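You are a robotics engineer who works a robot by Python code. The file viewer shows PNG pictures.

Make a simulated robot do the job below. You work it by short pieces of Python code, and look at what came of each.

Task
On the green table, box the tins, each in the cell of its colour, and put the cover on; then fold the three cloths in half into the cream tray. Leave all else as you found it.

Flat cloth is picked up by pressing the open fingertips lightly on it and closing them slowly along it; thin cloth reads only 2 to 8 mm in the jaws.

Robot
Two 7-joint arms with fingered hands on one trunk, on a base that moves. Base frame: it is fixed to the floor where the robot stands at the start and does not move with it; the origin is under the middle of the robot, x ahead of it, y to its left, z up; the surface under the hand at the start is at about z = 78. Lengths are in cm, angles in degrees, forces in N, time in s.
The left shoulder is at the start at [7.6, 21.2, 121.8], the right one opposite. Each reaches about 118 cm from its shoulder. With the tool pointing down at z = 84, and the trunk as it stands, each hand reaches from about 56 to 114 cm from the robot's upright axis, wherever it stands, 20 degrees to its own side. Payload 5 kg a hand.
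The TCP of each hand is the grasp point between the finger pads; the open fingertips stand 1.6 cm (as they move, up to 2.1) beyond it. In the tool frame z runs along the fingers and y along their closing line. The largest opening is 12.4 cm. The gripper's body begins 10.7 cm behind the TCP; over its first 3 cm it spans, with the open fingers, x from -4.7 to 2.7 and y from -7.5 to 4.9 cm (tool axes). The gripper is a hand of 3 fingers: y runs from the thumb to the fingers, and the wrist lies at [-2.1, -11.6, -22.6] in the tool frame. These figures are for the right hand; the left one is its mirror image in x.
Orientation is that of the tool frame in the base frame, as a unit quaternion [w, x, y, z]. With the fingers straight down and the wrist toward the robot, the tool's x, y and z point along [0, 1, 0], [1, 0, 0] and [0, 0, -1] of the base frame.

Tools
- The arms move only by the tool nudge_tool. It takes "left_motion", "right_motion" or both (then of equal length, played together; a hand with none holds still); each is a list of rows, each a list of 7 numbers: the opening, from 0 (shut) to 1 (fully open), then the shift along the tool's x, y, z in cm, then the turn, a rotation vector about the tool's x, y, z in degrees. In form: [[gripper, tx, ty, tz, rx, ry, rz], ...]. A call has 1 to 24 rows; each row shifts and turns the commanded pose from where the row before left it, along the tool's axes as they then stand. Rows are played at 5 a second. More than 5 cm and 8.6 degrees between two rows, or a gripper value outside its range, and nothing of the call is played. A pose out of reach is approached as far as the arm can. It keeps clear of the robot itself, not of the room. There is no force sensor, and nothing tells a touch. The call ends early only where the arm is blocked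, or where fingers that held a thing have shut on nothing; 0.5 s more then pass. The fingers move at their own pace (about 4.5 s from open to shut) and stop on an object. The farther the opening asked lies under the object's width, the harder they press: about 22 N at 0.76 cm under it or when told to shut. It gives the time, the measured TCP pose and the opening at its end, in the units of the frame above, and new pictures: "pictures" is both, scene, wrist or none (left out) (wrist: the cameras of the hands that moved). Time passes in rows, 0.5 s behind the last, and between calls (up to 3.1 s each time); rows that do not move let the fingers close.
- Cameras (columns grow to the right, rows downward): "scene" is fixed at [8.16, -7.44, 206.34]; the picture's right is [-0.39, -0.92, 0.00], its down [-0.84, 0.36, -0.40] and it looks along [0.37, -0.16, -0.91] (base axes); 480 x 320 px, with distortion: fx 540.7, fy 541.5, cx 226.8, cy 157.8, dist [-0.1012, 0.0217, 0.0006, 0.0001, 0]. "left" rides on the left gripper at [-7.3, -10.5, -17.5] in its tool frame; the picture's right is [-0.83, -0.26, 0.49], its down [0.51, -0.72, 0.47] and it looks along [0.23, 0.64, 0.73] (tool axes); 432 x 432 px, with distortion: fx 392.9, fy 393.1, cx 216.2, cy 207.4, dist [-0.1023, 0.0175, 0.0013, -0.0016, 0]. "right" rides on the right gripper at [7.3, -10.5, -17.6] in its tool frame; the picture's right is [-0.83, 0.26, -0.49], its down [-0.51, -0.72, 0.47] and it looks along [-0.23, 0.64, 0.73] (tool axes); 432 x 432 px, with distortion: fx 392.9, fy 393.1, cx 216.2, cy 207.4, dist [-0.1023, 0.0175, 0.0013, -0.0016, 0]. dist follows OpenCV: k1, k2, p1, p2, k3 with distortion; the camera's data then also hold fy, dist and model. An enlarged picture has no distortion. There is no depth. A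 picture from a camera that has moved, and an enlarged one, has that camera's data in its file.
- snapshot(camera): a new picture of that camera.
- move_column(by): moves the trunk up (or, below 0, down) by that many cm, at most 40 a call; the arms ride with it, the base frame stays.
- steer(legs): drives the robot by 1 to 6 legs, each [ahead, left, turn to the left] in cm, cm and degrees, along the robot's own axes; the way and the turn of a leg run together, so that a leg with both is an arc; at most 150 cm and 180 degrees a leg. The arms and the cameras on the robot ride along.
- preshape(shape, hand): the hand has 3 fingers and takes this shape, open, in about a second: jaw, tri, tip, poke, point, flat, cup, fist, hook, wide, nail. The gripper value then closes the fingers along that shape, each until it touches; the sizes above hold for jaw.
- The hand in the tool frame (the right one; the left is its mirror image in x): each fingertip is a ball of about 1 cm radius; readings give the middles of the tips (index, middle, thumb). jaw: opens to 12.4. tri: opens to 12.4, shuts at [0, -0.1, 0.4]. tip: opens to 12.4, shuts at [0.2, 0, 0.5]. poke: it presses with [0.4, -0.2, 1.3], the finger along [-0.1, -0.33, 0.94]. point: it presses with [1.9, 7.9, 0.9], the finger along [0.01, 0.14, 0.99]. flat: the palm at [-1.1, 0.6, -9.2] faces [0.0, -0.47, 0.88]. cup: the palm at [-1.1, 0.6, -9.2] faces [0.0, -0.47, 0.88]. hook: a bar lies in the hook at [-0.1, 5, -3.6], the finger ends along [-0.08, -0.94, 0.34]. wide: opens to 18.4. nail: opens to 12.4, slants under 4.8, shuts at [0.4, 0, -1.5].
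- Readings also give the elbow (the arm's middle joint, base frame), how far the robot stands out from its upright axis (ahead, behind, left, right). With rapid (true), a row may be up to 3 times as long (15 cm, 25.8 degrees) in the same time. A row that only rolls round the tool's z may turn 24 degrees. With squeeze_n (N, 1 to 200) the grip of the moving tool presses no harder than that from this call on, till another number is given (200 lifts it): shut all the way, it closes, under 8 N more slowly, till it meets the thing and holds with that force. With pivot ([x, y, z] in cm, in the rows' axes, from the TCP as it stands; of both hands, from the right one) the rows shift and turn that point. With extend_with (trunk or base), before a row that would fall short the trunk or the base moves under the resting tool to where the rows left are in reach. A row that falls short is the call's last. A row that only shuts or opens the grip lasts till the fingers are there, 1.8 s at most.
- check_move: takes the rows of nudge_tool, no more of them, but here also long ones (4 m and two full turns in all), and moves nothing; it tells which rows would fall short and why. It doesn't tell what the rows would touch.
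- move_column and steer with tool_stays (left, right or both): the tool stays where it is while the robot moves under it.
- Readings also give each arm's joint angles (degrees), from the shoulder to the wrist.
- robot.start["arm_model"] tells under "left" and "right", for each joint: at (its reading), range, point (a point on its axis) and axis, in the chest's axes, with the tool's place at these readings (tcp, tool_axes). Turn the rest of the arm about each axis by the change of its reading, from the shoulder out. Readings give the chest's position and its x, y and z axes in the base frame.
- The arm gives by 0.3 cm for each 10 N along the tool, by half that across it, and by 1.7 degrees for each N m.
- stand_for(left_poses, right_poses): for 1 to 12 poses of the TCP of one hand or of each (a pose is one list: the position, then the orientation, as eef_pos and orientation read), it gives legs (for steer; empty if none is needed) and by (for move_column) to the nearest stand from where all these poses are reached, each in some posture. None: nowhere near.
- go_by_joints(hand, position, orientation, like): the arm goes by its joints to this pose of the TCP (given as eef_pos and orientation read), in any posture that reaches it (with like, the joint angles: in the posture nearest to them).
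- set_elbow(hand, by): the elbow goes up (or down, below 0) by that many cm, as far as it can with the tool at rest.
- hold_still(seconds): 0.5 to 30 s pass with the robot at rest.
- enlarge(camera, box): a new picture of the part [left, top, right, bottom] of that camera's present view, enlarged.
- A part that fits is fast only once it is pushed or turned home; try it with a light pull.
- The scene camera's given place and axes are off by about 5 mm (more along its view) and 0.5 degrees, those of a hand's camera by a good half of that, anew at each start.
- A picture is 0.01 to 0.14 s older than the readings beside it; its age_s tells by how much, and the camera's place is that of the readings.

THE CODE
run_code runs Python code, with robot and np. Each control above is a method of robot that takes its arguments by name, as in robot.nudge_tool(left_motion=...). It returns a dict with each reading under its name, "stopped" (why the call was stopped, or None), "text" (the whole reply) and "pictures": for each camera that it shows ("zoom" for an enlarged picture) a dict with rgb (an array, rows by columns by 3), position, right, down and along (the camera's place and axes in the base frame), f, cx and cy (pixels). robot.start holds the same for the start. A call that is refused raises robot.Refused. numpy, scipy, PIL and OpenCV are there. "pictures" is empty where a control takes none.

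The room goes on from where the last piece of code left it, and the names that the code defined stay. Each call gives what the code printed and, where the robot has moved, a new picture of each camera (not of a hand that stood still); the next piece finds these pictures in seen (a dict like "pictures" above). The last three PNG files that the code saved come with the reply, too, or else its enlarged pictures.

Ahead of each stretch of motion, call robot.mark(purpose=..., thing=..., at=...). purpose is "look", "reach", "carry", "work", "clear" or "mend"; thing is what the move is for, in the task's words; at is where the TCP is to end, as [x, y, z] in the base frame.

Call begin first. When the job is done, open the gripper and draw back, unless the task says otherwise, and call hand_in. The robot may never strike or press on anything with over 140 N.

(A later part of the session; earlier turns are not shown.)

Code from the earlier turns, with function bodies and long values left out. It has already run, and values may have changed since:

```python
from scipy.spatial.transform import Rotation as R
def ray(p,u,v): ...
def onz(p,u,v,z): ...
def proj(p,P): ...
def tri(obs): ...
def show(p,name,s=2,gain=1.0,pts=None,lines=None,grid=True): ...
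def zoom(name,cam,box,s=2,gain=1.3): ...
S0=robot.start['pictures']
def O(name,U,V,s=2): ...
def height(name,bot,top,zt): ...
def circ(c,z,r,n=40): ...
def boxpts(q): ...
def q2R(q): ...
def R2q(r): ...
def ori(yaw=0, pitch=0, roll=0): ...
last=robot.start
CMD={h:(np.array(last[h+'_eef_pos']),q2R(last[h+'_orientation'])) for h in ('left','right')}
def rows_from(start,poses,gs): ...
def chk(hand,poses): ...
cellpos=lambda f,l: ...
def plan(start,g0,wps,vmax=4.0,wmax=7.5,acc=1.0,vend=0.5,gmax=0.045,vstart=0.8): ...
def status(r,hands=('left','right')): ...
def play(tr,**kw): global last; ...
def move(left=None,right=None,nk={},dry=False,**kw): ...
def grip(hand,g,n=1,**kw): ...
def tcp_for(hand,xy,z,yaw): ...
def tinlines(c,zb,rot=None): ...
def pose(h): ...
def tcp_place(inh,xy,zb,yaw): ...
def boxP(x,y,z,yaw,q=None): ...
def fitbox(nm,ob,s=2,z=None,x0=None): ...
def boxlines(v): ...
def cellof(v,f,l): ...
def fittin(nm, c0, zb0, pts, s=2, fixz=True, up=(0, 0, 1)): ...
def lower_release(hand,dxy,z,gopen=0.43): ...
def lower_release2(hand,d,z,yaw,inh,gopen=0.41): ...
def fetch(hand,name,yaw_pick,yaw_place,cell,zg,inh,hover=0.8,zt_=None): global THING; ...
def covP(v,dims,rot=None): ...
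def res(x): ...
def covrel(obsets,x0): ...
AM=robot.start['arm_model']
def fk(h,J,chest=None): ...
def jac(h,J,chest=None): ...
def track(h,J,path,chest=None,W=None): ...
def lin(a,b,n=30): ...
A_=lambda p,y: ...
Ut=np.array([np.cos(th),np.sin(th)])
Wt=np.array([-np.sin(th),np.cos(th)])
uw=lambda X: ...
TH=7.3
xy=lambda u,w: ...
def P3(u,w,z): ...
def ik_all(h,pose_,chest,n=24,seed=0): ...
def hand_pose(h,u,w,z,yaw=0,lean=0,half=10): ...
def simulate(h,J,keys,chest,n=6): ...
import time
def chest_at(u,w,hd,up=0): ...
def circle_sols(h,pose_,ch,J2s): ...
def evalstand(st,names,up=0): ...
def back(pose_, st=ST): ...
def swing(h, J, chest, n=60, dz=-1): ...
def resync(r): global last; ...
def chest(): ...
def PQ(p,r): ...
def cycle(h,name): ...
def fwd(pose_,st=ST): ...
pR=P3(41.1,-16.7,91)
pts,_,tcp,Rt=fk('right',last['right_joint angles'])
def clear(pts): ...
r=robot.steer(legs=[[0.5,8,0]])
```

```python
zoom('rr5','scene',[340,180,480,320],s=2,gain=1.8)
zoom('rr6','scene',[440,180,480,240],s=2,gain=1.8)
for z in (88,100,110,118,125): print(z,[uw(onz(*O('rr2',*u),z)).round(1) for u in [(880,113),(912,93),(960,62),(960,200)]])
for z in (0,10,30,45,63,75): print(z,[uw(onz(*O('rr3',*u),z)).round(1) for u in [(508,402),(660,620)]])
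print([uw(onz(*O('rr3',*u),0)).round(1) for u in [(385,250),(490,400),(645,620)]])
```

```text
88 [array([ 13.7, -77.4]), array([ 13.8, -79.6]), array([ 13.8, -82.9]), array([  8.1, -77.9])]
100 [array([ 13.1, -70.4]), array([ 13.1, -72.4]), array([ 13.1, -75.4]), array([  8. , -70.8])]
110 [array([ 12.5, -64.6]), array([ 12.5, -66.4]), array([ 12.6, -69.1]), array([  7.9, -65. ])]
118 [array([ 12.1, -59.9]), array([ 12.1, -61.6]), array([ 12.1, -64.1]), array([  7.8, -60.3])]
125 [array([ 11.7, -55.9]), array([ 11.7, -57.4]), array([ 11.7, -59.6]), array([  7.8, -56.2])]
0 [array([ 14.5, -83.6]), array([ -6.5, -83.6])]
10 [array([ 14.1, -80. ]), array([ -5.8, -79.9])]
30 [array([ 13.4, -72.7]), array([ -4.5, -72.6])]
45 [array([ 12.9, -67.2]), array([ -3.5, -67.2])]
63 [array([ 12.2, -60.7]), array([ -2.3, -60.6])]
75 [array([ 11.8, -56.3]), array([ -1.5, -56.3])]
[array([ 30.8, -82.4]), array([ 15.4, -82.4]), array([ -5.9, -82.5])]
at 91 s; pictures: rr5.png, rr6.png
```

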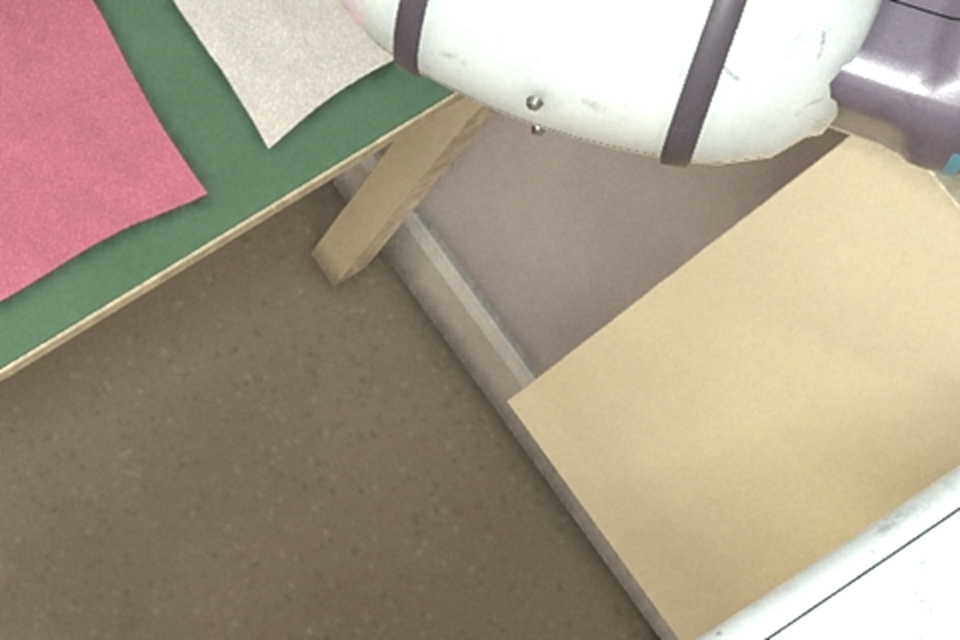

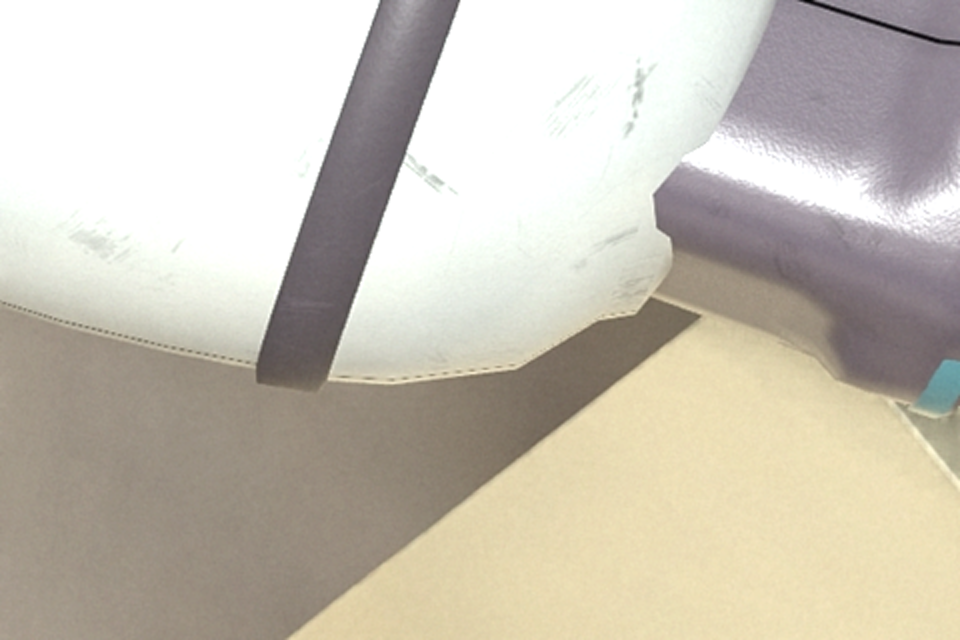

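```python
def camof(h,p,r):
    s=-1 if h=='left' else 1
    pos=np.array([7.3*s,-10.5,-17.5]);right=np.array([-0.83,0.26*s,-0.49*s]);down=np.array([-0.51*s,-0.72,0.47]);along=np.array([-0.23*s,0.64,0.73])
    d=dict(S0[h]);d.update(position=p+r.apply(pos),right=r.apply(right),down=r.apply(down),along=r.apply(along));return d
tg=[P3(12,-57,72),P3(12,-57,122),P3(13.7,-77,15),P3(13.7,-77,88),P3(12,-83,122)]
for p,y,pt in [([50,8,97],-105,20),([50,8,97],-115,25),([50,8,97],-125,25),([55,10,97],-115,35),([55,10,97],-105,35)]:
    c=camof('left',np.array(p,float),ori(y,pt));o=track('left',last['left_joint angles'],lin(CMD['left'],(np.array(p,float),ori(y,pt)),15),chest())
    print(p,y,pt,proj(c,tg).round().tolist(),o[-1][0].round(),o[-1][1][3].round(),round(o[-1][2],2),max(x[1][3][1] for x in o).round())
```

```text
[50, 8, 97] -105 20 [[302.0, 116.0], [170.0, -104.0], [339.0, 248.0], [223.0, 64.0], [139.0, -58.0]] [ 78.  46. -82. 105. 121. -51. -67.] [ 32.  61. 120.] 0.0 67.0
[50, 8, 97] -115 25 [[270.0, 166.0], [139.0, -30.0], [315.0, 297.0], [191.0, 122.0], [109.0, 13.0]] [ 76.  42. -79.  98. 129. -61. -80.] [ 32.  59. 118.] 0.0 68.0
[50, 8, 97] -125 25 [[227.0, 194.0], [90.0, 8.0], [279.0, 323.0], [146.0, 156.0], [58.0, 52.0]] [ 76.  38. -78.  93. 130. -72. -85.] [ 34.  57. 117.] 0.0 68.0
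[55, 10, 97] -115 35 [[309.0, 200.0], [194.0, 17.0], [353.0, 343.0], [234.0, 159.0], [163.0, 58.0]] [ 72.  39. -73.  86. 139. -70. -90.] [ 33.  57. 115.] 0.0 69.0
[55, 10, 97] -105 35 [[358.0, 174.0], [243.0, -20.0], [396.0, 321.0], [282.0, 128.0], [213.0, 22.0]] [ 71.  44. -74.  92. 140. -58. -87.] [ 30.  60. 116.] 0.0 69.0
at 91 s; pictures: none, as the robot has not moved
```

```python
w=[dict(p=[55,11,96],r=ori(-25,10),rad=3),dict(p=[52,4,97],r=ori(-110,33))]
tr=move(left=w,dry=True);o=track('left',last['left_joint angles'],tr['left'][0],chest());print(max(x[1][3][1] for x in o),o[-1][0])
robot.mark(purpose='look',thing='wall cabinet',at=[52,4,97])
if max(x[1][3][1] for x in o)<65.5:
    play(tr)
    zoom('Lcab','left',[0,0,432,432],s=2,gain=1.8)
```

```text
rows 20
64.93743008600518 [ 73.79  39.42 -78.58  94.37 136.59 -56.08 -84.05]
t 95.1 stopped: None
left [52.01  3.89 97.03] err [ 0.01 -0.11  0.03] [-0.04  0.   -0.3 ] gap 4.44 tips [[-0.76, 3.1, 0.33], [1.61, 3.05, 0.46], [-0.03, -3.18, 0.39]] elbow [32.89, 57.01, 115.3] J [72.6, 39.0, -77.0, 94.1, 135.5, -57.0, -83.5]
at 95 s; pictures: scene, left, Lcab.png
```

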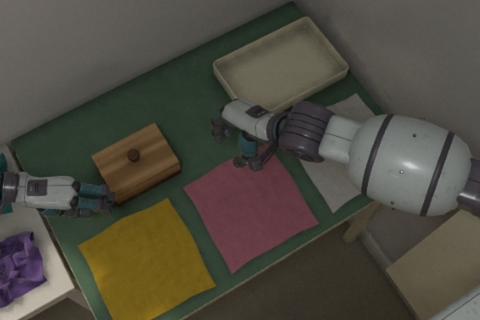

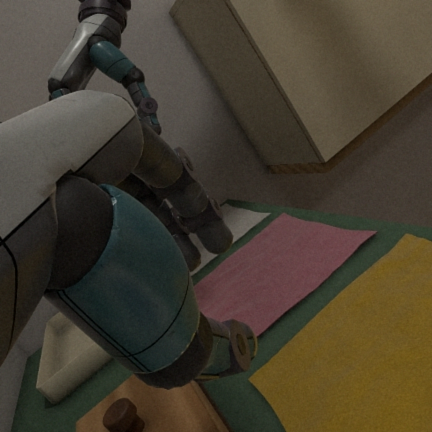

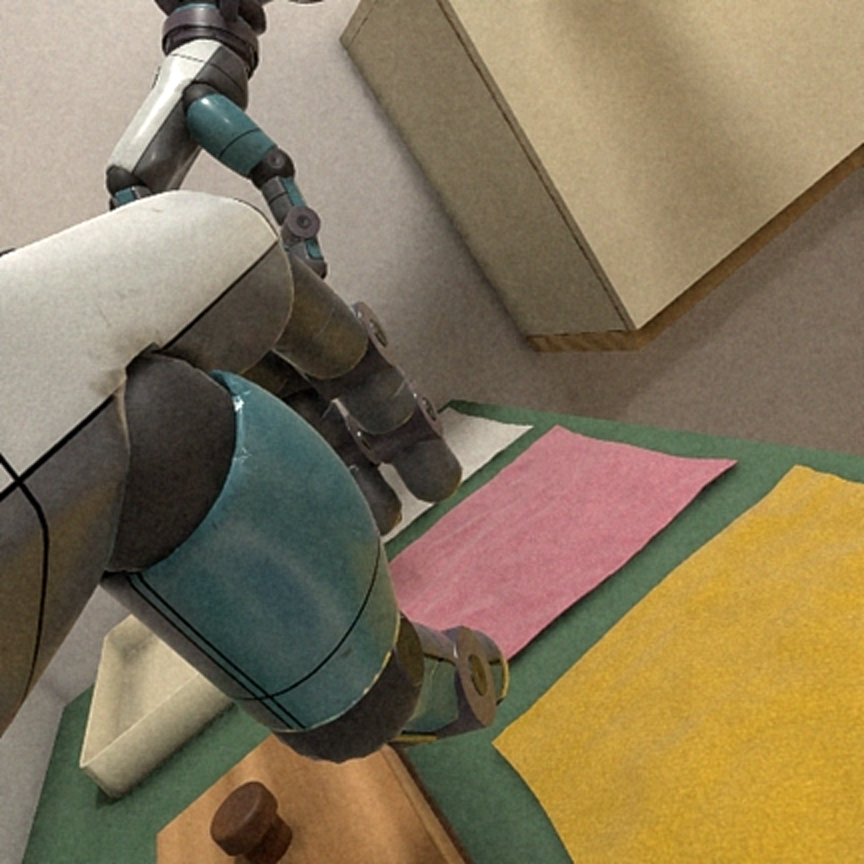

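```python
X,e=tri([O('rr3',508,402),O('Lcab',635,329)]);print(X,uw(X),e)
uc=uw(X)[0]
def onu(p,u,v,uc):
    o,d=ray(p,u,v);t=(uc-o[:2]@Ut)/(d[:2]@Ut);Y=o+t*d;return np.r_[uw(Y),Y[2]]
for px in [(635,329),(527,337),(341,40),(440,0),(637,348),(537,352)]: print(px,onu(*O('Lcab',*px),uc))
print('top corner',onu(*O('rr2',880,113),uc))
o,d=ray(*O('rr2',880,113));t=(uw(X)[1]-o[:2]@Wt)/(d[:2]@Wt);print(o+t*d)
o,d=ray(*O('Lcab',863,143));t=(X[2]-o[2])/d[2];print('bottom edge further',uw(o+t*d))
for px in [(737,461),(558,426),(532,426),(797,464),(494,743),(452,400)]: print(px,uw(onz(*O('Lcab',*px),78.4)))
zoom('Lcab2','left',[140,0,432,200],s=2,gain=1.8)
```

```text
[ 18.39 -52.88  78.79] [ 11.53 -54.79] [0.20105103906693186, 0.2010510390669236]
(635, 329) [ 11.53 -54.41  78.84]
(527, 337) [ 11.53 -81.33  78.59]
(341, 40) [ 11.53 -80.31 125.84]
(440, 0) [ 11.53 -54.59 118.87]
(637, 348) [ 11.53 -56.15  76.21]
(537, 352) [ 11.53 -81.2   75.84]
top corner [ 11.53 -54.23 127.8 ]
[ 18.45 -52.88 126.84]
bottom edge further [-28.07 -53.16]
(737, 461) [ 28.45 -23.34]
(558, 426) [ 28.1  -48.53]
(532, 426) [ 28.76 -53.14]
(797, 464) [ 27.78 -18.73]
(494, 743) [ 53.27 -19.61]
(452, 400) [ 26.65 -80.88]
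at 95 s; pictures: Lcab2.png
```

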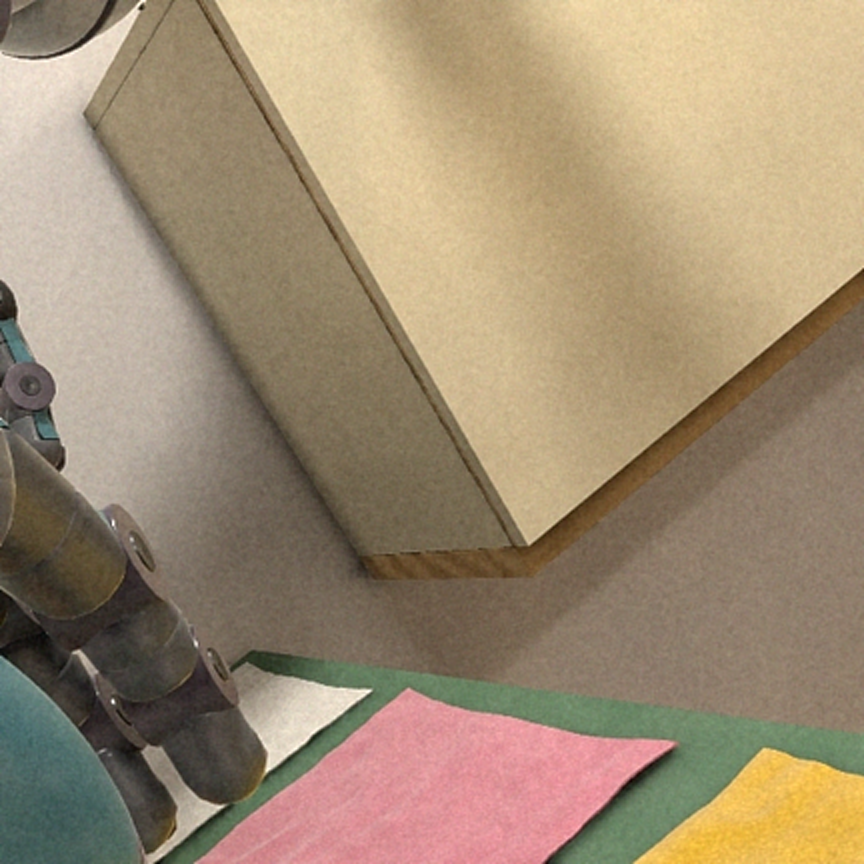

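```python
def spheres(pts):
    S,E,Wr=pts[1],pts[3],pts[5]
    return [(S+(E-S)*t,r) for t,r in((.2,7.5),(.4,7),(.6,7),(.8,7))]+[(E,9)]+[(E+(Wr-E)*t,r) for t,r in((.15,6.5),(.3,7),(.5,7.5),(.65,7.5),(.85,5.5),(1,5.5))]
def clear3(pts):
    sp=spheres(pts);X=np.array([s[0] for s in sp]);r=np.array([s[1] for s in sp]);u=X[:,:2]@Ut;w=X[:,:2]@Wt;z=X[:,2]
    wall=(w+83-r).min()
    cab=(np.sqrt(np.maximum(u-11.8,0)**2+np.maximum(w+54.3,0)**2+np.maximum(np.maximum(z-130,76-z),0)**2)-r).min()
    tab=(np.hypot(np.maximum(26-u,0),np.maximum(z-78,0))-r).min()
    return wall,cab,tab
def clear(pts): a,b,c=clear3(pts);return min(a,b),c
print('now',clear3(fk('right',last['right_joint angles'])[0]))
CHA=(np.array([6.17,0.1,122.76]),28.85);CHB=(np.array([1.33,0,135.41]),13.88)
def chest_at(u,w,hd,up=12):
    t=up/12;cp=CHA[0]+(CHB[0]-CHA[0])*t;cR=R.from_euler('y',CHA[1]+(CHB[1]-CHA[1])*t,degrees=True).as_matrix()
    Rz=R.from_euler('z',TH+hd,degrees=True).as_matrix();return (Rz@cp+P3(u,w,0),Rz@cR)
SR={'A':[[-40,135,40,115,60,-40,70],[-50,130,60,110,55,-60,80],[-20,125,25,115,70,-35,60],[-60,140,60,90,60,-50,70]],
    'B':[[15,15,-15,115,10,-85,15],[40,30,-45,115,15,-85,50],[70,35,-75,115,25,-80,70],[95,35,-100,110,30,-70,85],[115,35,-120,110,40,-55,85],[130,35,-135,110,50,-45,80]]}
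def bestpost(h,pose_,ch,br):
    out=[];lo,hi=np.array(AM[h]['range']).T
    for J0 in SR[br]:
        o=track(h,J0,[pose_]*4,ch)[-1]
        if o[2]<0.15:
            c=clear3(o[1]);out.append((round(float(min(min(c),np.minimum(o[0]-lo,hi-o[0]).min()/1.5)),1),o[0].round().tolist(),uw(o[1][3]).round().tolist(),round(float(o[1][3][2]))))
    return max(out) if out else (-99,)
KEY=dict(pink=(41.5,-36,79.5,0,0),pinkup=(43,-36,92,0,0),grey=(41.8,-65.5,79.5,0,-10),greyup=(43,-65,93,0,-10),tray=(74.5,-62.5,82,10,-6))
t0=time.time();RES=[]
for up in (4,12):
  for u in (-3,3):
    for w in (2,-4,-10):
      for hd in (0,-10,-20):
        ch=chest_at(u,w,hd,up);row={}
        for k,(a,b,z,pt,ln) in KEY.items():
            row[k]=[bestpost(h,(P3(a,b+s*10,z),ori(TH,pt,ln)),ch,br)[0] for h,s,br in (('left',1,'B'),('right',-1,'A'),('right',-1,'B'))]
        print(up,u,w,hd,row)
print(time.time()-t0)
```

```text
now (np.float64(13.515403526568285), np.float64(-3.9256364102354553), np.float64(42.6706284658016))
4 -3 2 0 {'pink': [11.3, -1.7, -4.3], 'pinkup': [9.9, -9.0, -0.2], 'grey': [-99, -7.5, -7.0], 'greyup': [-99, -9.0, 4.3], 'tray': [-99, 5.2, -1.1]}
4 -3 2 -10 {'pink': [14.5, -9.0, -1.6], 'pinkup': [14.4, -7.0, -3.2], 'grey': [-99, -7.0, -6.7], 'greyup': [-99, -1.3, -1.5], 'tray': [-99, 5.2, 0.3]}
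4 -3 2 -20 {'pink': [13.1, -7.1, 0.9], 'pinkup': [12.7, -5.3, -0.5], 'grey': [6.8, -7.0, -8.8], 'greyup': [7.6, -5.9, -4.6], 'tray': [8.8, 5.2, 1.9]}
4 -3 -4 0 {'pink': [12.7, -9.0, -8.2], 'pinkup': [14.2, -9.0, -5.4], 'grey': [-99, -9.0, -7.0], 'greyup': [-99, -9.0, 0.2], 'tray': [-99, -0.7, -1.2]}
4 -3 -4 -10 {'pink': [14.3, -7.6, -5.0], 'pinkup': [11.7, -7.0, -6.3], 'grey': [4.9, -9.0, -7.0], 'greyup': [5.2, -9.0, -4.1], 'tray': [6.0, -1.4, -1.6]}
4 -3 -4 -20 {'pink': [12.5, -6.6, -1.7], 'pinkup': [8.6, -4.6, -3.5], 'grey': [11.5, -7.0, -9.0], 'greyup': [11.6, -6.4, -7.5], 'tray': [15.2, -99, -1.0]}
4 -3 -10 0 {'pink': [13.9, -9.0, -9.0], 'pinkup': [10.2, -99, -99], 'grey': [4.1, -9.0, -6.5], 'greyup': [3.3, -7.6, -4.2], 'tray': [3.3, -2.4, -3.0]}
4 -3 -10 -10 {'pink': [11.1, -6.9, -8.0], 'pinkup': [7.1, -3.5, -7.8], 'grey': [9.6, -9.0, -7.0], 'greyup': [9.0, -8.5, -4.5], 'tray': [12.0, -4.5, -4.1]}
4 -3 -10 -20 {'pink': [8.2, -6.7, -4.7], 'pinkup': [4.0, -1.8, -4.7], 'grey': [13.5, -7.0, -9.0], 'greyup': [14.2, -6.5, -8.0], 'tray': [18.4, -5.7, -4.0]}
4 3 2 0 {'pink': [7.7, 0.7, 0.2], 'pinkup': [8.1, -9.0, 1.5], 'grey': [-99, -7.0, -7.0], 'greyup': [-99, -9.0, 4.3], 'tray': [-99, 5.2, 1.7]}
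4 3 2 -10 {'pink': [10.4, -9.0, -2.0], 'pinkup': [9.6, -5.5, -3.7], 'grey': [-99, -7.3, -7.0], 'greyup': [-99, -1.3, -0.7], 'tray': [0.9, 5.2, -0.5]}
4 3 2 -20 {'pink': [8.7, -7.6, 0.7], 'pinkup': [7.9, -7.0, -1.0], 'grey': [5.1, -7.0, -7.0], 'greyup': [5.6, -7.5, 0.6], 'tray': [10.1, 2.1, 1.3]}
4 3 -4 0 {'pink': [10.9, -8.4, -5.3], 'pinkup': [10.8, -99, -99], 'grey': [-99, -9.0, -7.0], 'greyup': [-99, 2.8, 0.3], 'tray': [-99, 0.6, 1.1]}
4 3 -4 -10 {'pink': [9.1, -9.0, -5.5], 'pinkup': [9.0, -99, -99], 'grey': [3.7, -9.0, -7.0], 'greyup': [3.3, -9.0, -3.4], 'tray': [7.4, -1.2, -1.7]}
4 3 -4 -20 {'pink': [7.3, -7.0, -2.1], 'pinkup': [6.2, -5.8, -4.1], 'grey': [8.8, -7.0, -9.0], 'greyup': [9.3, -7.5, -4.9], 'tray': [15.8, -1.8, -0.9]}
4 3 -10 0 {'pink': [10.3, -99, -99], 'pinkup': [7.0, -99, -99], 'grey': [3.4, 1.0, -5.2], 'greyup': [1.6, -9.0, -1.6], 'tray': [4.9, -2.3, -2.6]}
4 3 -10 -10 {'pink': [8.3, -8.9, -8.7], 'pinkup': [4.3, -99, -99], 'grey': [7.9, -9.0, -7.0], 'greyup': [6.8, -9.0, -4.2], 'tray': [12.8, -2.0, -1.9]}
4 3 -10 -20 {'pink': [6.1, -7.0, -5.1], 'pinkup': [1.4, -99, -99], 'grey': [11.2, -7.4, -9.0], 'greyup': [11.7, -7.5, -8.0], 'tray': [18.4, -3.5, -3.1]}
12 -3 2 0 {'pink': [13.7, -6.6, -3.8], 'pinkup': [12.0, -8.9, -0.9], 'grey': [-99, -7.0, -7.0], 'greyup': [-99, 0.5, -2.1], 'tray': [-99, -0.3, 2.6]}
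12 -3 2 -10 {'pink': [16.3, -4.7, -0.3], 'pinkup': [15.2, -3.3, -1.5], 'grey': [-99, -7.0, -7.0], 'greyup': [0.7, -1.1, -1.8], 'tray': [-99, -99, 2.9]}
12 -3 2 -20 {'pink': [15.0, -99, 1.2], 'pinkup': [16.9, -2.2, 0.7], 'grey': [5.5, -99, -7.7], 'greyup': [7.5, -0.7, -6.2], 'tray': [-99, -99, 4.8]}
12 -3 -4 0 {'pink': [15.2, -1.6, -6.4], 'pinkup': [15.0, -7.1, -4.9], 'grey': [-99, 0.7, -7.0], 'greyup': [-99, -5.2, -4.8], 'tray': [-99, -99, -0.0]}
12 -3 -4 -10 {'pink': [15.9, -1.0, -3.6], 'pinkup': [16.5, -1.6, -4.9], 'grey': [5.0, -7.0, -7.0], 'greyup': [5.7, -7.5, -3.4], 'tray': [-99, -99, 0.5]}
12 -3 -4 -20 {'pink': [14.3, -99, -0.4], 'pinkup': [13.6, -1.2, -2.0], 'grey': [10.7, -99, -7.0], 'greyup': [12.2, -4.1, -6.4], 'tray': [10.8, -99, -0.4]}
12 -3 -10 0 {'pink': [17.6, -1.9, -4.8], 'pinkup': [14.8, -4.6, -5.4], 'grey': [4.9, -3.3, -6.5], 'greyup': [4.6, -9.0, -3.3], 'tray': [-99, -99, -1.3]}
12 -3 -10 -10 {'pink': [16.0, -0.3, -4.3], 'pinkup': [12.1, -1.2, -3.5], 'grey': [10.0, -3.2, -7.0], 'greyup': [10.4, -7.5, -4.8], 'tray': [8.3, -99, -3.4]}
12 -3 -10 -20 {'pink': [14.4, -99, -3.4], 'pinkup': [9.2, 0.2, -1.7], 'grey': [13.5, -99, -7.0], 'greyup': [14.8, -4.4, -6.1], 'tray': [17.2, -99, -3.4]}
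12 3 2 0 {'pink': [10.0, -8.8, -4.1], 'pinkup': [10.4, -9.0, 2.0], 'grey': [-99, -5.0, -7.0], 'greyup': [-99, -0.6, -1.2], 'tray': [-99, 4.8, 4.0]}
12 3 2 -10 {'pink': [12.5, -5.3, -0.7], 'pinkup': [13.3, -6.7, -2.0], 'grey': [-99, -7.0, -7.0], 'greyup': [-99, -0.4, -0.1], 'tray': [-99, -99, 3.6]}
12 3 2 -20 {'pink': [14.9, -99, 1.1], 'pinkup': [12.9, -2.5, 0.6], 'grey': [4.5, -5.4, -7.0], 'greyup': [5.9, -1.9, -4.7], 'tray': [5.6, -99, 2.1]}
12 3 -4 0 {'pink': [13.7, -5.7, -7.0], 'pinkup': [11.9, -9.0, -0.8], 'grey': [-99, 0.7, -6.7], 'greyup': [-99, 1.5, -2.9], 'tray': [-99, 5.2, 1.0]}
12 3 -4 -10 {'pink': [14.0, -0.6, -4.1], 'pinkup': [13.6, -6.4, -5.5], 'grey': [4.4, -4.1, -7.0], 'greyup': [4.3, 4.3, -3.3], 'tray': [4.0, -99, -0.0]}
12 3 -4 -20 {'pink': [13.6, -99, -0.6], 'pinkup': [11.0, -1.4, -2.3], 'grey': [9.6, -7.0, -7.0], 'greyup': [9.9, -4.6, -7.2], 'tray': [12.6, -99, 0.9]}
12 3 -10 0 {'pink': [13.6, -1.2, -4.5], 'pinkup': [11.4, -7.6, -4.5], 'grey': [4.7, -1.9, -4.9], 'greyup': [3.8, -2.5, -3.0], 'tray': [2.6, -99, -0.1]}
12 3 -10 -10 {'pink': [12.8, -0.3, -4.4], 'pinkup': [9.0, -3.5, -5.0], 'grey': [9.3, -7.0, -7.0], 'greyup': [8.8, -8.4, -4.0], 'tray': [10.3, -99, -1.0]}
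12 3 -10 -20 {'pink': [12.6, -99, -3.7], 'pinkup': [6.5, -1.6, -3.2], 'grey': [13.5, -7.0, -7.0], 'greyup': [13.2, -4.8, -7.0], 'tray': [18.3, -99, -2.9]}
7.686410903930664
at 95 s; pictures: none, as the robot has not moved
```

```python
def _unit(v): v=np.array(v,float);return v/np.linalg.norm(v)
def _isect(ps,axs):
    A=np.zeros((3,3));b=np.zeros(3)
    for p,a in zip(ps,axs): M=np.eye(3)-np.outer(a,a);A+=M;b+=M@p
    return np.linalg.solve(A,b)
GEO={}
for h in ('left','right'):
    m=AM[h];ax=[_unit(a) for a in m['axis']];pt=np.array(m['point'])
    S=_isect(pt[:3],ax[:3]);Wr=_isect(pt[4:],ax[4:]);Ta=R.from_matrix(np.array(m['tool_axes']).T)
    th4=np.arange(m['range'][3][0],m['range'][3][1]+.01,0.25)
    W4=R.from_rotvec(np.radians(th4-m['at'][3])[:,None]*ax[3]).apply(Wr-pt[3])+pt[3];d4=np.linalg.norm(W4-S,axis=1);k=d4.argmax()
    GEO[h]=dict(ax=ax,pt=pt,S=S,W=Wr,Ta=Ta,wt=Ta.inv().apply(Wr-np.array(m['tcp'])),th4=th4[k:],d4=d4[k:],at=np.array(m['at']),lo=np.array(m['range'])[:,0],hi=np.array(m['range'])[:,1])
    print(h,S,Wr,GEO[h]['wt'],d4.max(),d4[-1],th4[k])
def _ang(a,p,q):  # angle about a taking p to q (vectorised)
    p=p-(p@a)[...,None]*a;q=q-(q@a)[...,None]*a
    return np.arctan2(np.cross(p,q)@a,(p*q).sum(-1))
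def decomp(Rs,a1,a2,a3):
    q=Rs.apply(a3);p=a3;c=a1@a2;n=np.cross(a1,a2);out=[]
    al=(c*(a2@p)-q@a1)/(c*c-1);be=(c*(q@a1)-a2@p)/(c*c-1);g2=np.maximum(1-al**2-be**2-2*al*be*c,0)/(n@n)
    for s in (1,-1):
        z=al[:,None]*a1+be[:,None]*a2+s*np.sqrt(g2)[:,None]*n
        t2=_ang(a2,np.tile(p,(len(z),1)),z);t1=_ang(a1,z,q)
        R3=(R.from_rotvec(t1[:,None]*a1)*R.from_rotvec(t2[:,None]*a2)).inv()*Rs
        out.append(np.degrees(np.stack([t1,t2,R3.as_rotvec()@a3],1)))
    return out
wrap=lambda a:(a+180)%360-180
PSI=np.arange(-180,180,5.)
def aik(h,pose_,ch,psi=PSI):
    """psi=0 elbow straight down, +90 out to its own side, 180 up. returns J[branch], elbow, wrist, shoulder (base frame)"""
    g=GEO[h];cp,cR=ch;Rc=R.from_matrix(cR);p=Rc.inv().apply(pose_[0]-cp);rt=Rc.inv()*pose_[1]
    W=p+rt.apply(g['wt']);d=np.linalg.norm(W-g['S'])
    if d>g['d4'][0] or d<g['d4'][-1]: return None
    t4=np.interp(-d,-g['d4'],g['th4']);R4=R.from_rotvec(np.radians(t4-g['at'][3])*g['ax'][3])
    W0=R4.apply(g['W']-g['pt'][3])+g['pt'][3]-g['S'];n0=_unit(W0);E0=g['pt'][3]-g['S'];e0=_unit(E0-(E0@n0)*n0)
    n=_unit(W-g['S']);dn=Rc.inv().apply([0,0,-1]);dn=_unit(dn-(dn@n)*n);sd=np.cross(n,dn)*(1 if h=='left' else -1)
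    e=np.cos(np.radians(psi))[:,None]*dn+np.sin(np.radians(psi))[:,None]*sd
    F0=np.stack([n0,e0,np.cross(n0,e0)],1);F=np.stack([np.tile(n,(len(e),1)),e,np.cross(n,e)],2)
    Rs=R.from_matrix(F@F0.T);Rw=(Rs*R4).inv()*rt*g['Ta'].inv()
    sh=[wrap(x+g['at'][:3]) for x in decomp(Rs,*g['ax'][:3])];wr=[wrap(x+g['at'][4:]) for x in decomp(Rw,*g['ax'][4:])]
    wr=np.where((wr[0][:,1]<wr[1][:,1])[:,None],wr[0],wr[1])
    lowb=(np.abs(sh[0][:,1])<np.abs(sh[1][:,1]))[:,None];B=np.where(lowb,sh[0],sh[1]);A=np.where(lowb,sh[1],sh[0])
    J={k:np.c_[v,np.full(len(e),t4),wr] for k,v in (('A',A),('B',B))}
    return J,Rc.apply(Rs.apply(E0)+g['S'])+cp,Rc.apply(W)+cp,Rc.apply(g['S'])+cp
TU=np.array([.2,.4,.6,.8,1]);RU=np.array([7.5,7,7,7,9]);TF=np.array([.15,.3,.5,.65,.85,1]);RF=np.array([6.5,7,7.5,7.5,5.5,5.5])
def clearv(S,E,W):
    X=np.concatenate([S+(E-S)[:,None]*TU[None,:,None],E[:,None]+(W-E)[:,None]*TF[None,:,None]],1);r=np.r_[RU,RF]
    u=X[...,:2]@Ut;w=X[...,:2]@Wt;z=X[...,2]
    wall=(w+83-r).min(1);cab=(np.sqrt(np.maximum(u-11.8,0)**2+np.maximum(w+54.3,0)**2+np.maximum(np.maximum(z-130,76-z),0)**2)-r).min(1)
    tab=(np.hypot(np.maximum(26-u,0),np.maximum(z-78,0))-r).min(1)
    return wall,cab,tab
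def scores(h,pose_,ch):
    o=aik(h,pose_,ch)
    if o is None: return None
    J,E,W,S=o;c=np.minimum.reduce(clearv(S,E,W));g=GEO[h]
    return {b:np.minimum(c,np.minimum(J[b]-g['lo'],g['hi']-J[b]).min(1)/1.5) for b in 'AB'},J,E
o=aik('left',CMD['left'],chest());i=np.linalg.norm(o[1]-last['left_elbow'],axis=1).argmin();print(PSI[i],o[0]['B'][i],last['left_joint angles'])
def rng_(sc,th=2.5):
    ok=sc>=th
    if not ok.any(): return '-(%.0f)'%sc.max()
    ps=PSI[ok];segs=np.split(ps,np.where(np.diff(ps)>5)[0]+1);return ','.join('%d..%d'%(s[0],s[-1]) for s in segs)+'(%.0f)'%sc.max()
for up in (0,12,15):
  for u,w,hd in [(-3,8,-7),(-3,4,-20),(-3,0,-12),(-3,-5,-12),(3,-5,-12),(3,2,-20),(8,0,-15),(3,-12,-5),(3,10,-35)]:
    ch=chest_at(u,w,hd,up);row=''
    for k,(a,b,z,pt,ln) in KEY.items():
        l=scores('left',(P3(a,b+10,z),ori(TH,pt,ln)),ch);r_=scores('right',(P3(a,b-10,z),ori(TH,pt,ln)),ch)
        row+=' | %s L%s A%s B%s'%(k,'x' if l is None else '%.0f'%l[0]['B'].max(),'x' if r_ is None else rng_(r_[0]['A']),'x' if r_ is None else rng_(r_[0]['B']))
    print(up,u,w,hd,row)
```

```text
left [ 2.   21.17  0.  ] [41.34 15.99 20.83] [  2.13 -11.58 -22.55] 92.27727011921506 35.43497927939024 9.0
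right [  2.   -21.17  -0.  ] [ 34.44 -41.44  20.29] [ -2.13 -11.57 -22.55] 92.28294644882058 35.429981175855865 9.0
80.0 [ 74.38  39.54 -79.56  94.29 137.43 -55.74 -84.69] [72.6, 39.0, -77.0, 94.1, 135.5, -57.0, -83.5]
0 -3 8 -7  | pink L10 A160..170(5) B-150..-80,-5..40(12) | pinkup L10 A155..155(4) B-155..-80,20..25(9) | grey L-8 A-180..-160,175..175(4) B-175..-45(4) | greyup L-7 A-180..-175,165..175(4) B-160..-55,0..0(4) | tray Lx A-180..-180,130..130,150..175(5) B-145..30,130..130(5)
0 -3 4 -20  | pink L16 A-(1) B-135..-135,-20..25(7) | pinkup L13 A-(2) B-140..-140,15..20(3) | grey L5 A-(2) B-150..-45,-10..-10(4) | greyup L6 A-(2) B-160..-40(4) | tray L8 A-(1) B-140..20(5)
0 -3 0 -12  | pink L15 A160..160(4) B-135..-125,-15..25(7) | pinkup L13 A150..155(3) B-145..-135(5) | grey L3 A-(2) B-160..-50(4) | greyup L3 A165..170(3) B-165..-60(4) | tray L5 A150..160(4) B-145..-15,15..15(5)
0 -3 -5 -12  | pink L11 A-(2) B-20..15(5) | pinkup L9 A-(2) B-(2) | grey L7 A-(-1) B-155..-55(4) | greyup L7 A-(2) B-160..-65(4) | tray L10 A-(2) B-140..-30(5)
0 3 -5 -12  | pink L9 A-(2) B-(2) | pinkup L6 Ax Bx | grey L5 A-(0) B-155..-55(4) | greyup L5 A-(2) B-155..-75(4) | tray L11 A-(2) B-145..-40(5)
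0 3 2 -20  | pink L13 A160..160(4) B-130..-130,-10..30(7) | pinkup L10 A150..150(3) B-140..-140,20..20(4) | grey L5 A-(2) B-155..-50(4) | greyup L5 A165..165(3) B-165..-65(4) | tray L11 A145..150(3) B-140..-20,20..20(5)
0 8 0 -15  | pink L9 A-(2) B-(2) | pinkup L8 Ax Bx | grey L2 A-(0) B-155..-55(4) | greyup L1 A160..170(4) B-155..-80(4) | tray L9 A140..140,150..165(5) B-145..-40(5)
0 3 -12 -5  | pink L6 Ax Bx | pinkup L2 Ax Bx | grey L6 A-(2) B-140..-60(4) | greyup L5 A-(2) B-150..-80(4) | tray L11 A155..160(3) B-145..-45(5)
0 3 10 -35  | pink L12 A-(-1) B-15..35(8) | pinkup L12 A-(0) B15..25(5) | grey L10 A-(-1) B-140..-40,-10..-10(4) | greyup L11 A-(0) B-150..-5(4) | tray L18 A-(-3) B-140..45,125..125(5)
12 -3 8 -7  | pink L13 A160..170(6) B-130..-85,-45..40(12) | pinkup L12 A150..165(7) B-145..-90,-55..35(11) | grey L-10 A-180..-165,175..175(4) B-140..-10(4) | greyup L-7 A-180..-165,165..175(4) B-165..-5(4) | tray Lx A-(-13) B-130..120,150..150(5)
12 -3 4 -20  | pink L17 A-(2) B-130..-130,-30..30(11) | pinkup L18 A150..150(3) B-135..-135,-30..25(10) | grey L4 A-(2) B-135..-20(4) | greyup L6 A165..170(3) B-145..-15(4) | tray Lx Ax Bx
12 -3 0 -12  | pink L17 A150..165(5) B-130..-120,-25..30(10) | pinkup L18 A145..160(6) B-135..-130,-30..20(9) | grey L3 A-(2) B-140..-20(4) | greyup L4 A-180..-180,175..175(4) B-155..-15(4) | tray Lx A-(-7) B-135..15(5)
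12 -3 -5 -12  | pink L17 A150..155(4) B-20..20(9) | pinkup L15 A135..155(6) B-25..15(9) | grey L7 A170..170(4) B-135..-20(4) | greyup L8 A160..160(4) B-150..-15(4) | tray L4 A-(-4) B-135..5(5)
12 3 -5 -12  | pink L14 A150..165(6) B-15..25(9) | pinkup L12 A135..160(6) B-20..20(6) | grey L6 A165..175(3) B-135..-10(4) | greyup L6 A155..165(4) B-155..-10(4) | tray L7 A-(-1) B-135..10(5)
12 3 2 -20  | pink L14 A150..160(5) B-25..35(11) | pinkup L16 A145..155(5) B-25..25(9) | grey L5 A-(2) B-135..-15(4) | greyup L6 A165..170(4) B-150..-10(4) | tray L6 A-(-6) B-135..25,140..140(5)
12 8 0 -15  | pink L13 A150..170(7) B-125..-115,-15..40(11) | pinkup L13 A140..165(6) B-135..-125,-20..30(6) | grey L3 A165..165(3) B-140..-5(4) | greyup L3 A155..155(3) B-160..-5(4) | tray L5 A-(-1) B-135..20,130..135(5)
12 3 -12 -5  | pink L13 A155..165(4) B-10..15(7) | pinkup L9 A-(1) B-(1) | grey L9 A-175..-175(3) B-135..-15(4) | greyup L8 A170..175(4) B-150..-10(4) | tray L9 A-(2) B-135..5(5)
12 3 10 -35  | pink L15 A-(-1) B-30..45(12) | pinkup L15 A-(1) B-30..40(10) | grey L7 A-(-2) B-135..-15(4) | greyup L10 A-(1) B-140..-10(4) | tray L9 Ax Bx
15 -3 8 -7  | pink L14 A160..170(4) B-130..-80,-45..40(12) | pinkup L13 A150..165(7) B-140..-90,-50..35(11) | grey L-12 A-(0) B-135..-15(4) | greyup L-8 A-180..-165,165..175(4) B-155..-5(4) | tray Lx Ax Bx
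15 -3 4 -20  | pink L18 A-(0) B-130..-130,-30..35(11) | pinkup L17 A150..150(4) B-30..30(12) | grey L3 A-(-3) B-135..-25(4) | greyup L5 A165..170(4) B-145..-15(4) | tray Lx Ax Bx
15 -3 0 -12  | pink L18 A-(1) B-125..-120,-25..30(10) | pinkup L18 A140..160(6) B-135..-130,-30..25(11) | grey L2 A-(-0) B-135..-20(4) | greyup L4 A-180..-180,175..175(3) B-150..-15(4) | tray Lx A-(-14) B-135..25,145..145(5)
15 -3 -5 -12  | pink L17 A-(0) B-20..20(9) | pinkup L17 A135..155(6) B-25..15(10) | grey L7 A-(2) B-135..-25(4) | greyup L8 A155..165(4) B-145..-15(4) | tray L-0 A-(-10) B-135..5(5)
15 3 -5 -12  | pink L15 A-(0) B-15..25(10) | pinkup L14 A135..160(8) B-20..20(8) | grey L6 A165..175(3) B-135..-15(4) | greyup L7 A155..165(4) B-150..-10(4) | tray L5 A-(-6) B-135..10(5)
15 3 2 -20  | pink L15 A-(1) B-125..-125,-25..35(11) | pinkup L16 A145..155(5) B-25..30(11) | grey L4 A-(-0) B-135..-15(4) | greyup L6 A170..175(4) B-145..-10(4) | tray L2 A-(-13) B-135..35,120..120,145..145(5)
15 8 0 -15  | pink L13 A-(1) B-120..-115,-20..40(11) | pinkup L13 A140..165(8) B-130..-125,-25..30(9) | grey L2 A165..165(3) B-135..-5(4) | greyup L3 A155..155(3) B-155..-5(4) | tray L3 A-(-7) B-135..20,125..125,135..140(5)
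15 3 -12 -5  | pink L15 A-(-2) B-10..15(7) | pinkup L11 A150..160(4) B-15..10(4) | grey L9 A-175..-175(3) B-130..-15(4) | greyup L8 A-180..-180,175..175(3) B-150..-10(4) | tray L7 A-(-3) B-135..0(5)
15 3 10 -35  | pink L15 A-(-2) B-30..45(12) | pinkup L16 A-(2) B-30..40(12) | grey L6 A-(-7) B-135..-20(4) | greyup L10 A-(1) B-140..-10(4) | tray Lx Ax Bx
at 95 s; pictures: none, as the robot has not moved
```

```python
ch1=chest();Jn=np.array(last['right_joint angles'])
def trace(h,Js,ch,every=1):
    for J in Js[::every]:
        pts,_,tcp,Rt=fk(h,J,ch);print('   ',np.round(J),'E',uw(pts[3]).round(1),pts[3][2].round(1),'tcp',uw(tcp).round(),tcp[2].round(),np.round(clear3(pts),1))
for Jt in ([130,84,-128,120,72,-35,45],[145,82,-140,122,72,-33,45]):
    Jt=np.array(Jt,float);print(Jt);trace('right',[Jn+(Jt-Jn)*t for t in np.linspace(0,1,9)],ch1)
Jt=np.array([130,84,-128,120,72,-35,45.])
for Jm in ([110,40,-105,105,45,-70,70],[100,35,-95,110,40,-80,70]):
    Jm=np.array(Jm,float);print('stage2');trace('right',[Jt+(Jm-Jt)*t for t in np.linspace(0,1,6)],ch1)
o=aik('right',(P3(41.1,-16.7,90),ori(TH)),ch1);i=np.where(PSI==0)[0][0];Je=o[0]['B'][i];print(Je,uw(o[1][i]),o[1][i][2])
print('stage3');trace('right',[Jm+(Je-Jm)*t for t in np.linspace(0,1,7)],ch1)
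print('direct');trace('right',[Jt+(Je-Jt)*t for t in np.linspace(0,1,9)],ch1)
```

```text
[ 130.   84. -128.  120.   72.  -35.   45.]
    [-15.  93.  15. 128.  67. -38.  46.] E [ -4.3 -60.5] 136.0 tcp [ 46. -33.] 105.0 [13.5 -3.9 42.7]
    [  3.  92.  -3. 127.  68. -38.  46.] E [ -5.1 -60.5] 135.4 tcp [ 47. -34.] 105.0 [13.5 -4.4 42.5]
    [ 21.  90. -21. 126.  68. -38.  46.] E [ -5.4 -60.4] 134.5 tcp [ 47. -34.] 105.0 [13.6 -5.1 42.1]
    [ 40.  89. -39. 125.  69. -37.  46.] E [ -5.1 -60.4] 133.7 tcp [ 48. -34.] 105.0 [13.6 -5.8 41.8]
    [ 58.  88. -57. 124.  70. -37.  45.] E [ -4.3 -60.5] 133.2 tcp [ 49. -34.] 105.0 [13.5 -6.3 41.6]
    [ 76.  87. -75. 123.  70. -36.  45.] E [ -3.2 -60.5] 133.1 tcp [ 50. -34.] 105.0 [13.5 -6.3 41.6]
    [ 94.  86. -92. 122.  71. -36.  45.] E [ -2.1 -60.5] 133.7 tcp [ 51. -33.] 106.0 [13.5 -5.8 42. ]
    [ 112.   85. -110.  121.   71.  -35.   45.] E [ -1.2 -60.5] 134.8 tcp [ 52. -34.] 107.0 [13.5 -4.7 42.8]
    [ 130.   84. -128.  120.   72.  -35.   45.] E [ -0.8 -60.5] 136.5 tcp [ 53. -35.] 107.0 [13.5 -3.3 43.8]
[ 145.   82. -140.  122.   72.  -33.   45.]
    [-15.  93.  15. 128.  67. -38.  46.] E [ -4.3 -60.5] 136.0 tcp [ 46. -33.] 105.0 [13.5 -3.9 42.7]
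    [  5.  91.  -5. 127.  68. -38.  46.] E [ -5.2 -60.5] 135.2 tcp [ 47. -34.] 106.0 [13.5 -4.5 42.6]
    [ 25.  90. -24. 126.  68. -37.  46.] E [ -5.3 -60.4] 134.2 tcp [ 47. -34.] 106.0 [13.6 -5.3 42.5]
    [ 45.  89. -43. 126.  69. -36.  46.] E [ -4.7 -60.5] 133.3 tcp [ 49. -33.] 106.0 [13.5 -6.  42.4]
    [ 65.  87. -63. 125.  70. -36.  45.] E [ -3.5 -60.5] 132.9 tcp [ 50. -32.] 107.0 [13.5 -6.2 42.5]
    [ 85.  86. -82. 124.  70. -35.  45.] E [ -2.1 -60.5] 133.3 tcp [ 51. -31.] 108.0 [13.5 -5.7 43.1]
    [ 105.   85. -101.  123.   71.  -34.   45.] E [ -0.8 -60.5] 134.5 tcp [ 52. -31.] 109.0 [13.5 -4.6 44.1]
    [ 125.   83. -121.  123.   71.  -34.   45.] E [ -0.  -60.4] 136.4 tcp [ 53. -31.] 110.0 [13.6 -2.8 45.6]
    [ 145.   82. -140.  122.   72.  -33.   45.] E [ -0.2 -60.3] 138.8 tcp [ 54. -33.] 112.0 [13.7 -0.6 47.3]
stage2
    [ 130.   84. -128.  120.   72.  -35.   45.] E [ -0.8 -60.5] 136.5 tcp [ 53. -35.] 107.0 [13.5 -3.3 43.8]
    [ 126.   75. -123.  117.   67.  -42.   50.] E [  6.2 -59.5] 138.9 tcp [ 57. -34.] 107.0 [14.5 -0.1 45.4]
    [ 122.   66. -119.  114.   61.  -49.   55.] E [ 13.2 -57.5] 140.2 tcp [ 61. -31.] 107.0 [16.5  1.3 46.3]
    [ 118.   58. -114.  111.   56.  -56.   60.] E [ 20.1 -54.4] 140.5 tcp [ 66. -27.] 108.0 [19.6  4.4 46.6]
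    [ 114.   49. -110.  108.   50.  -63.   65.] E [ 26.5 -50.3] 139.9 tcp [ 70. -22.] 108.0 [23.7  9.1 46.3]
    [ 110.   40. -105.  105.   45.  -70.   70.] E [ 32.2 -45.3] 138.3 tcp [ 73. -14.] 108.0 [28.7 14.8 45.8]
stage2
    [ 130.   84. -128.  120.   72.  -35.   45.] E [ -0.8 -60.5] 136.5 tcp [ 53. -35.] 107.0 [13.5 -3.3 43.8]
    [ 124.   74. -121.  118.   66.  -44.   50.] E [  7.1 -59.3] 138.8 tcp [ 56. -33.] 107.0 [14.7 -0.2 45.3]
    [ 118.   64. -115.  116.   59.  -53.   55.] E [ 15.1 -56.9] 139.3 tcp [ 60. -28.] 106.0 [17.1  0.9 45.6]
    [ 112.   55. -108.  114.   53.  -62.   60.] E [ 22.7 -53.1] 138.2 tcp [ 64. -22.] 106.0 [20.9  4.7 45.2]
    [ 106.   45. -102.  112.   46.  -71.   65.] E [ 29.5 -48.1] 135.7 tcp [ 67. -14.] 106.0 [25.9 10.6 44.5]
    [100.  35. -95. 110.  40. -80.  70.] E [ 35. -42.] 132.0 tcp [68. -5.] 106.0 [32.  17.1 43.4]
[  5.45  -0.55   3.76 138.01   6.62 -93.17  -8.48] [ -6.08 -11.89] 87.12298923962378
stage3
    [100.  35. -95. 110.  40. -80.  70.] E [ 35. -42.] 132.0 tcp [68. -5.] 106.0 [32.  17.1 43.4]
    [ 84.  29. -79. 115.  34. -82.  57.] E [ 35.6 -37.7] 121.1 tcp [64.  7.] 105.0 [36.3 20.  34.1]
    [ 68.  23. -62. 119.  29. -84.  44.] E [ 32.8 -33.1] 110.2 tcp [60. 13.] 107.0 [40.9 20.9 23.2]
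    [ 53.  17. -46. 124.  23. -87.  31.] E [ 26.7 -28.1] 100.4 tcp [58. 12.] 108.0 [45.9 21.2 13.4]
    [ 37.  11. -29. 129.  18. -89.  18.] E [ 17.6 -22.8] 92.8 tcp [56.  6.] 106.0 [51.2 23.   8. ]
    [ 21.   5. -13. 133.  12. -91.   5.] E [  6.4 -17.4] 88.1 tcp [52. -5.] 99.0 [56.6 27.9 13.1]
    [  5.  -1.   4. 138.   7. -93.  -8.] E [ -6.1 -11.9] 87.1 tcp [ 41. -17.] 90.0 [58.7 30.8 18.6]
direct
    [ 130.   84. -128.  120.   72.  -35.   45.] E [ -0.8 -60.5] 136.5 tcp [ 53. -35.] 107.0 [13.5 -3.3 43.8]
    [ 114.   73. -112.  122.   64.  -42.   38.] E [  8.3 -59.2] 136.8 tcp [ 55. -27.] 106.0 [14.8 -2.2 44.5]
    [ 99.  63. -95. 125.  56. -50.  32.] E [ 16.8 -56.3] 132.5 tcp [ 56. -16.] 105.0 [17.7 -3.4 43.5]
    [ 83.  52. -79. 127.  47. -57.  25.] E [ 22.8 -51.8] 124.4 tcp [56. -5.] 105.0 [22.2  2.3 37.6]
    [ 68.  42. -62. 129.  39. -64.  18.] E [ 24.9 -45.7] 114.1 tcp [56.  3.] 107.0 [28.3  6.6 27.1]
    [ 52.  31. -46. 131.  31. -71.  12.] E [ 22.4 -38.5] 103.4 tcp [56.  6.] 109.0 [35.5 10.1 16.7]
    [ 37.  21. -29. 134.  23. -79.   5.] E [ 15.7 -30.2] 94.4 tcp [56.  2.] 108.0 [43.8 15.4 10.3]
    [ 21.  10. -13. 136.  15. -86.  -2.] E [  5.7 -21.2] 88.6 tcp [52. -7.] 101.0 [52.8 24.1 13.9]
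    [  5.  -1.   4. 138.   7. -93.  -8.] E [ -6.1 -11.9] 87.1 tcp [ 41. -17.] 90.0 [58.7 30.8 18.6]
at 95 s; pictures: none, as the robot has not moved
```

```python
robot.mark(purpose='reach',thing='yellow cloth',at=list(P3(41.2,3.6,80)))
w=[dict(p=[48,7,94],r=ori(-45,10),rad=3),dict(p=P3(42,8,87),r=ori(TH),g=0.33)]
tr=move(left=w,dry=True);o=track('left',last['left_joint angles'],tr['left'][0],chest());print(max(x[1][3][1] for x in o),o[-1][0],o[-1][2])
if max(x[1][3][1] for x in o)<66 and o[-1][2]<0.2:
    play(tr)
    robot.mark(purpose='mend',thing='yellow cloth',at=list(P3(41.1,-16.7,91)))
    r=robot.move_column(by=3);resync(r);print(r['text'])
    ch1=chest();Jn=np.array(last['right_joint angles'])
    Jt=np.array([140,85,-128,122,72,-35,45.]);trace('right',[Jn+(Jt-Jn)*t for t in np.linspace(0,1,9)],ch1)
```

```text
rows 20
63.8924174261047 [ 56.59  40.59 -82.72 134.45  10.39 -98.93  90.99] 0.00440153280912022
t 99.6 stopped: None
left [40.61 13.23 87.03] err [-0.03 -0.04  0.03] [-0.08 -0.09 -0.08] gap 4.12 tips [[-0.77, 2.99, 0.48], [1.56, 3.0, 0.47], [-0.03, -3.18, 0.39]] elbow [24.3, 57.81, 105.7] J [53.9, 40.3, -79.9, 134.5, 9.4, -99.2, 88.8]
t: 100.7
left_eef_pos: [40.69, 13.18, 90.1]
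left_orientation: [0.0, 0.662, 0.749, 0.002]
left_finger_gap: 4.09
left_shape: jaw
left_fingertips: [[-0.77, 2.99, 0.48], [1.56, 3.0, 0.47], [-0.03, -3.18, 0.39]]
left_joint angles: [20.4, 28.0, -48.2, 132.0, -3.2, -99.5, 59.1]
left_elbow: [8.7, 49.7, 96.1]
right_eef_pos: [50.09, -26.8, 108.21]
right_orientation: [-0.082, 0.653, 0.747, 0.094]
right_finger_gap: 4.35
right_shape: jaw
right_fingertips: [[0.79, 3.02, 0.57], [-1.5, 3.06, 0.5], [-0.03, -3.2, 0.29]]
right_joint angles: [-22.3, 104.6, 9.6, 124.7, 67.4, -27.7, 52.9]
right_elbow: [5.59, -58.91, 147.12]
trunk travel left (down, up): [-56.2, 0.1]
robot x, y, heading: [-4.0, 8.07, 0.2]
stands out: [62.0, 26.0, 50.0, 76.0]
chest position: [-5.71, 8.24, 138.08]
chest axes: [[0.9927, 0.0013, -0.1206], [-0.0012, 1.0, 0.0009], [0.1206, -0.0007, 0.9927]]
    [-22. 105.  10. 125.  67. -28.  53.] E [ -1.9 -59.3] 147.1 tcp [ 46. -33.] 108.0 [14.7  2.6 45.7]
    [ -2. 102.  -8. 124.  68. -29.  52.] E [ -6.2 -59.5] 146.7 tcp [ 46. -37.] 111.0 [14.5  2.  47.8]
    [ 18. 100. -25. 124.  69. -30.  51.] E [ -9.4 -59.6] 144.9 tcp [ 46. -40.] 113.0 [14.4  1.3 49. ]
    [ 39.  97. -42. 124.  69. -30.  50.] E [-11.  -59.8] 142.3 tcp [ 47. -41.] 115.0 [14.2  0.3 49.7]
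    [ 59.  95. -59. 123.  70. -31.  49.] E [-10.9 -60. ] 139.8 tcp [ 48. -40.] 116.0 [14.  -0.6 50.4]
    [ 79.  92. -76. 123.  70. -32.  48.] E [ -9.6 -60.1] 138.1 tcp [ 50. -38.] 119.0 [13.9 -0.9 51.2]
    [ 99.  90. -94. 123.  71. -33.  47.] E [ -7.7 -60.3] 137.7 tcp [ 52. -36.] 121.0 [13.7 -1.3 52.1]
    [ 120.   87. -111.  122.   71.  -34.   46.] E [ -5.8 -60.3] 138.7 tcp [ 53. -35.] 124.0 [13.7 -0.3 54.1]
    [ 140.   85. -128.  122.   72.  -35.   45.] E [ -4.7 -60.2] 141.0 tcp [ 54. -34.] 128.0 [13.8  2.  57. ]
at 101 s; pictures: scene, right, left
```

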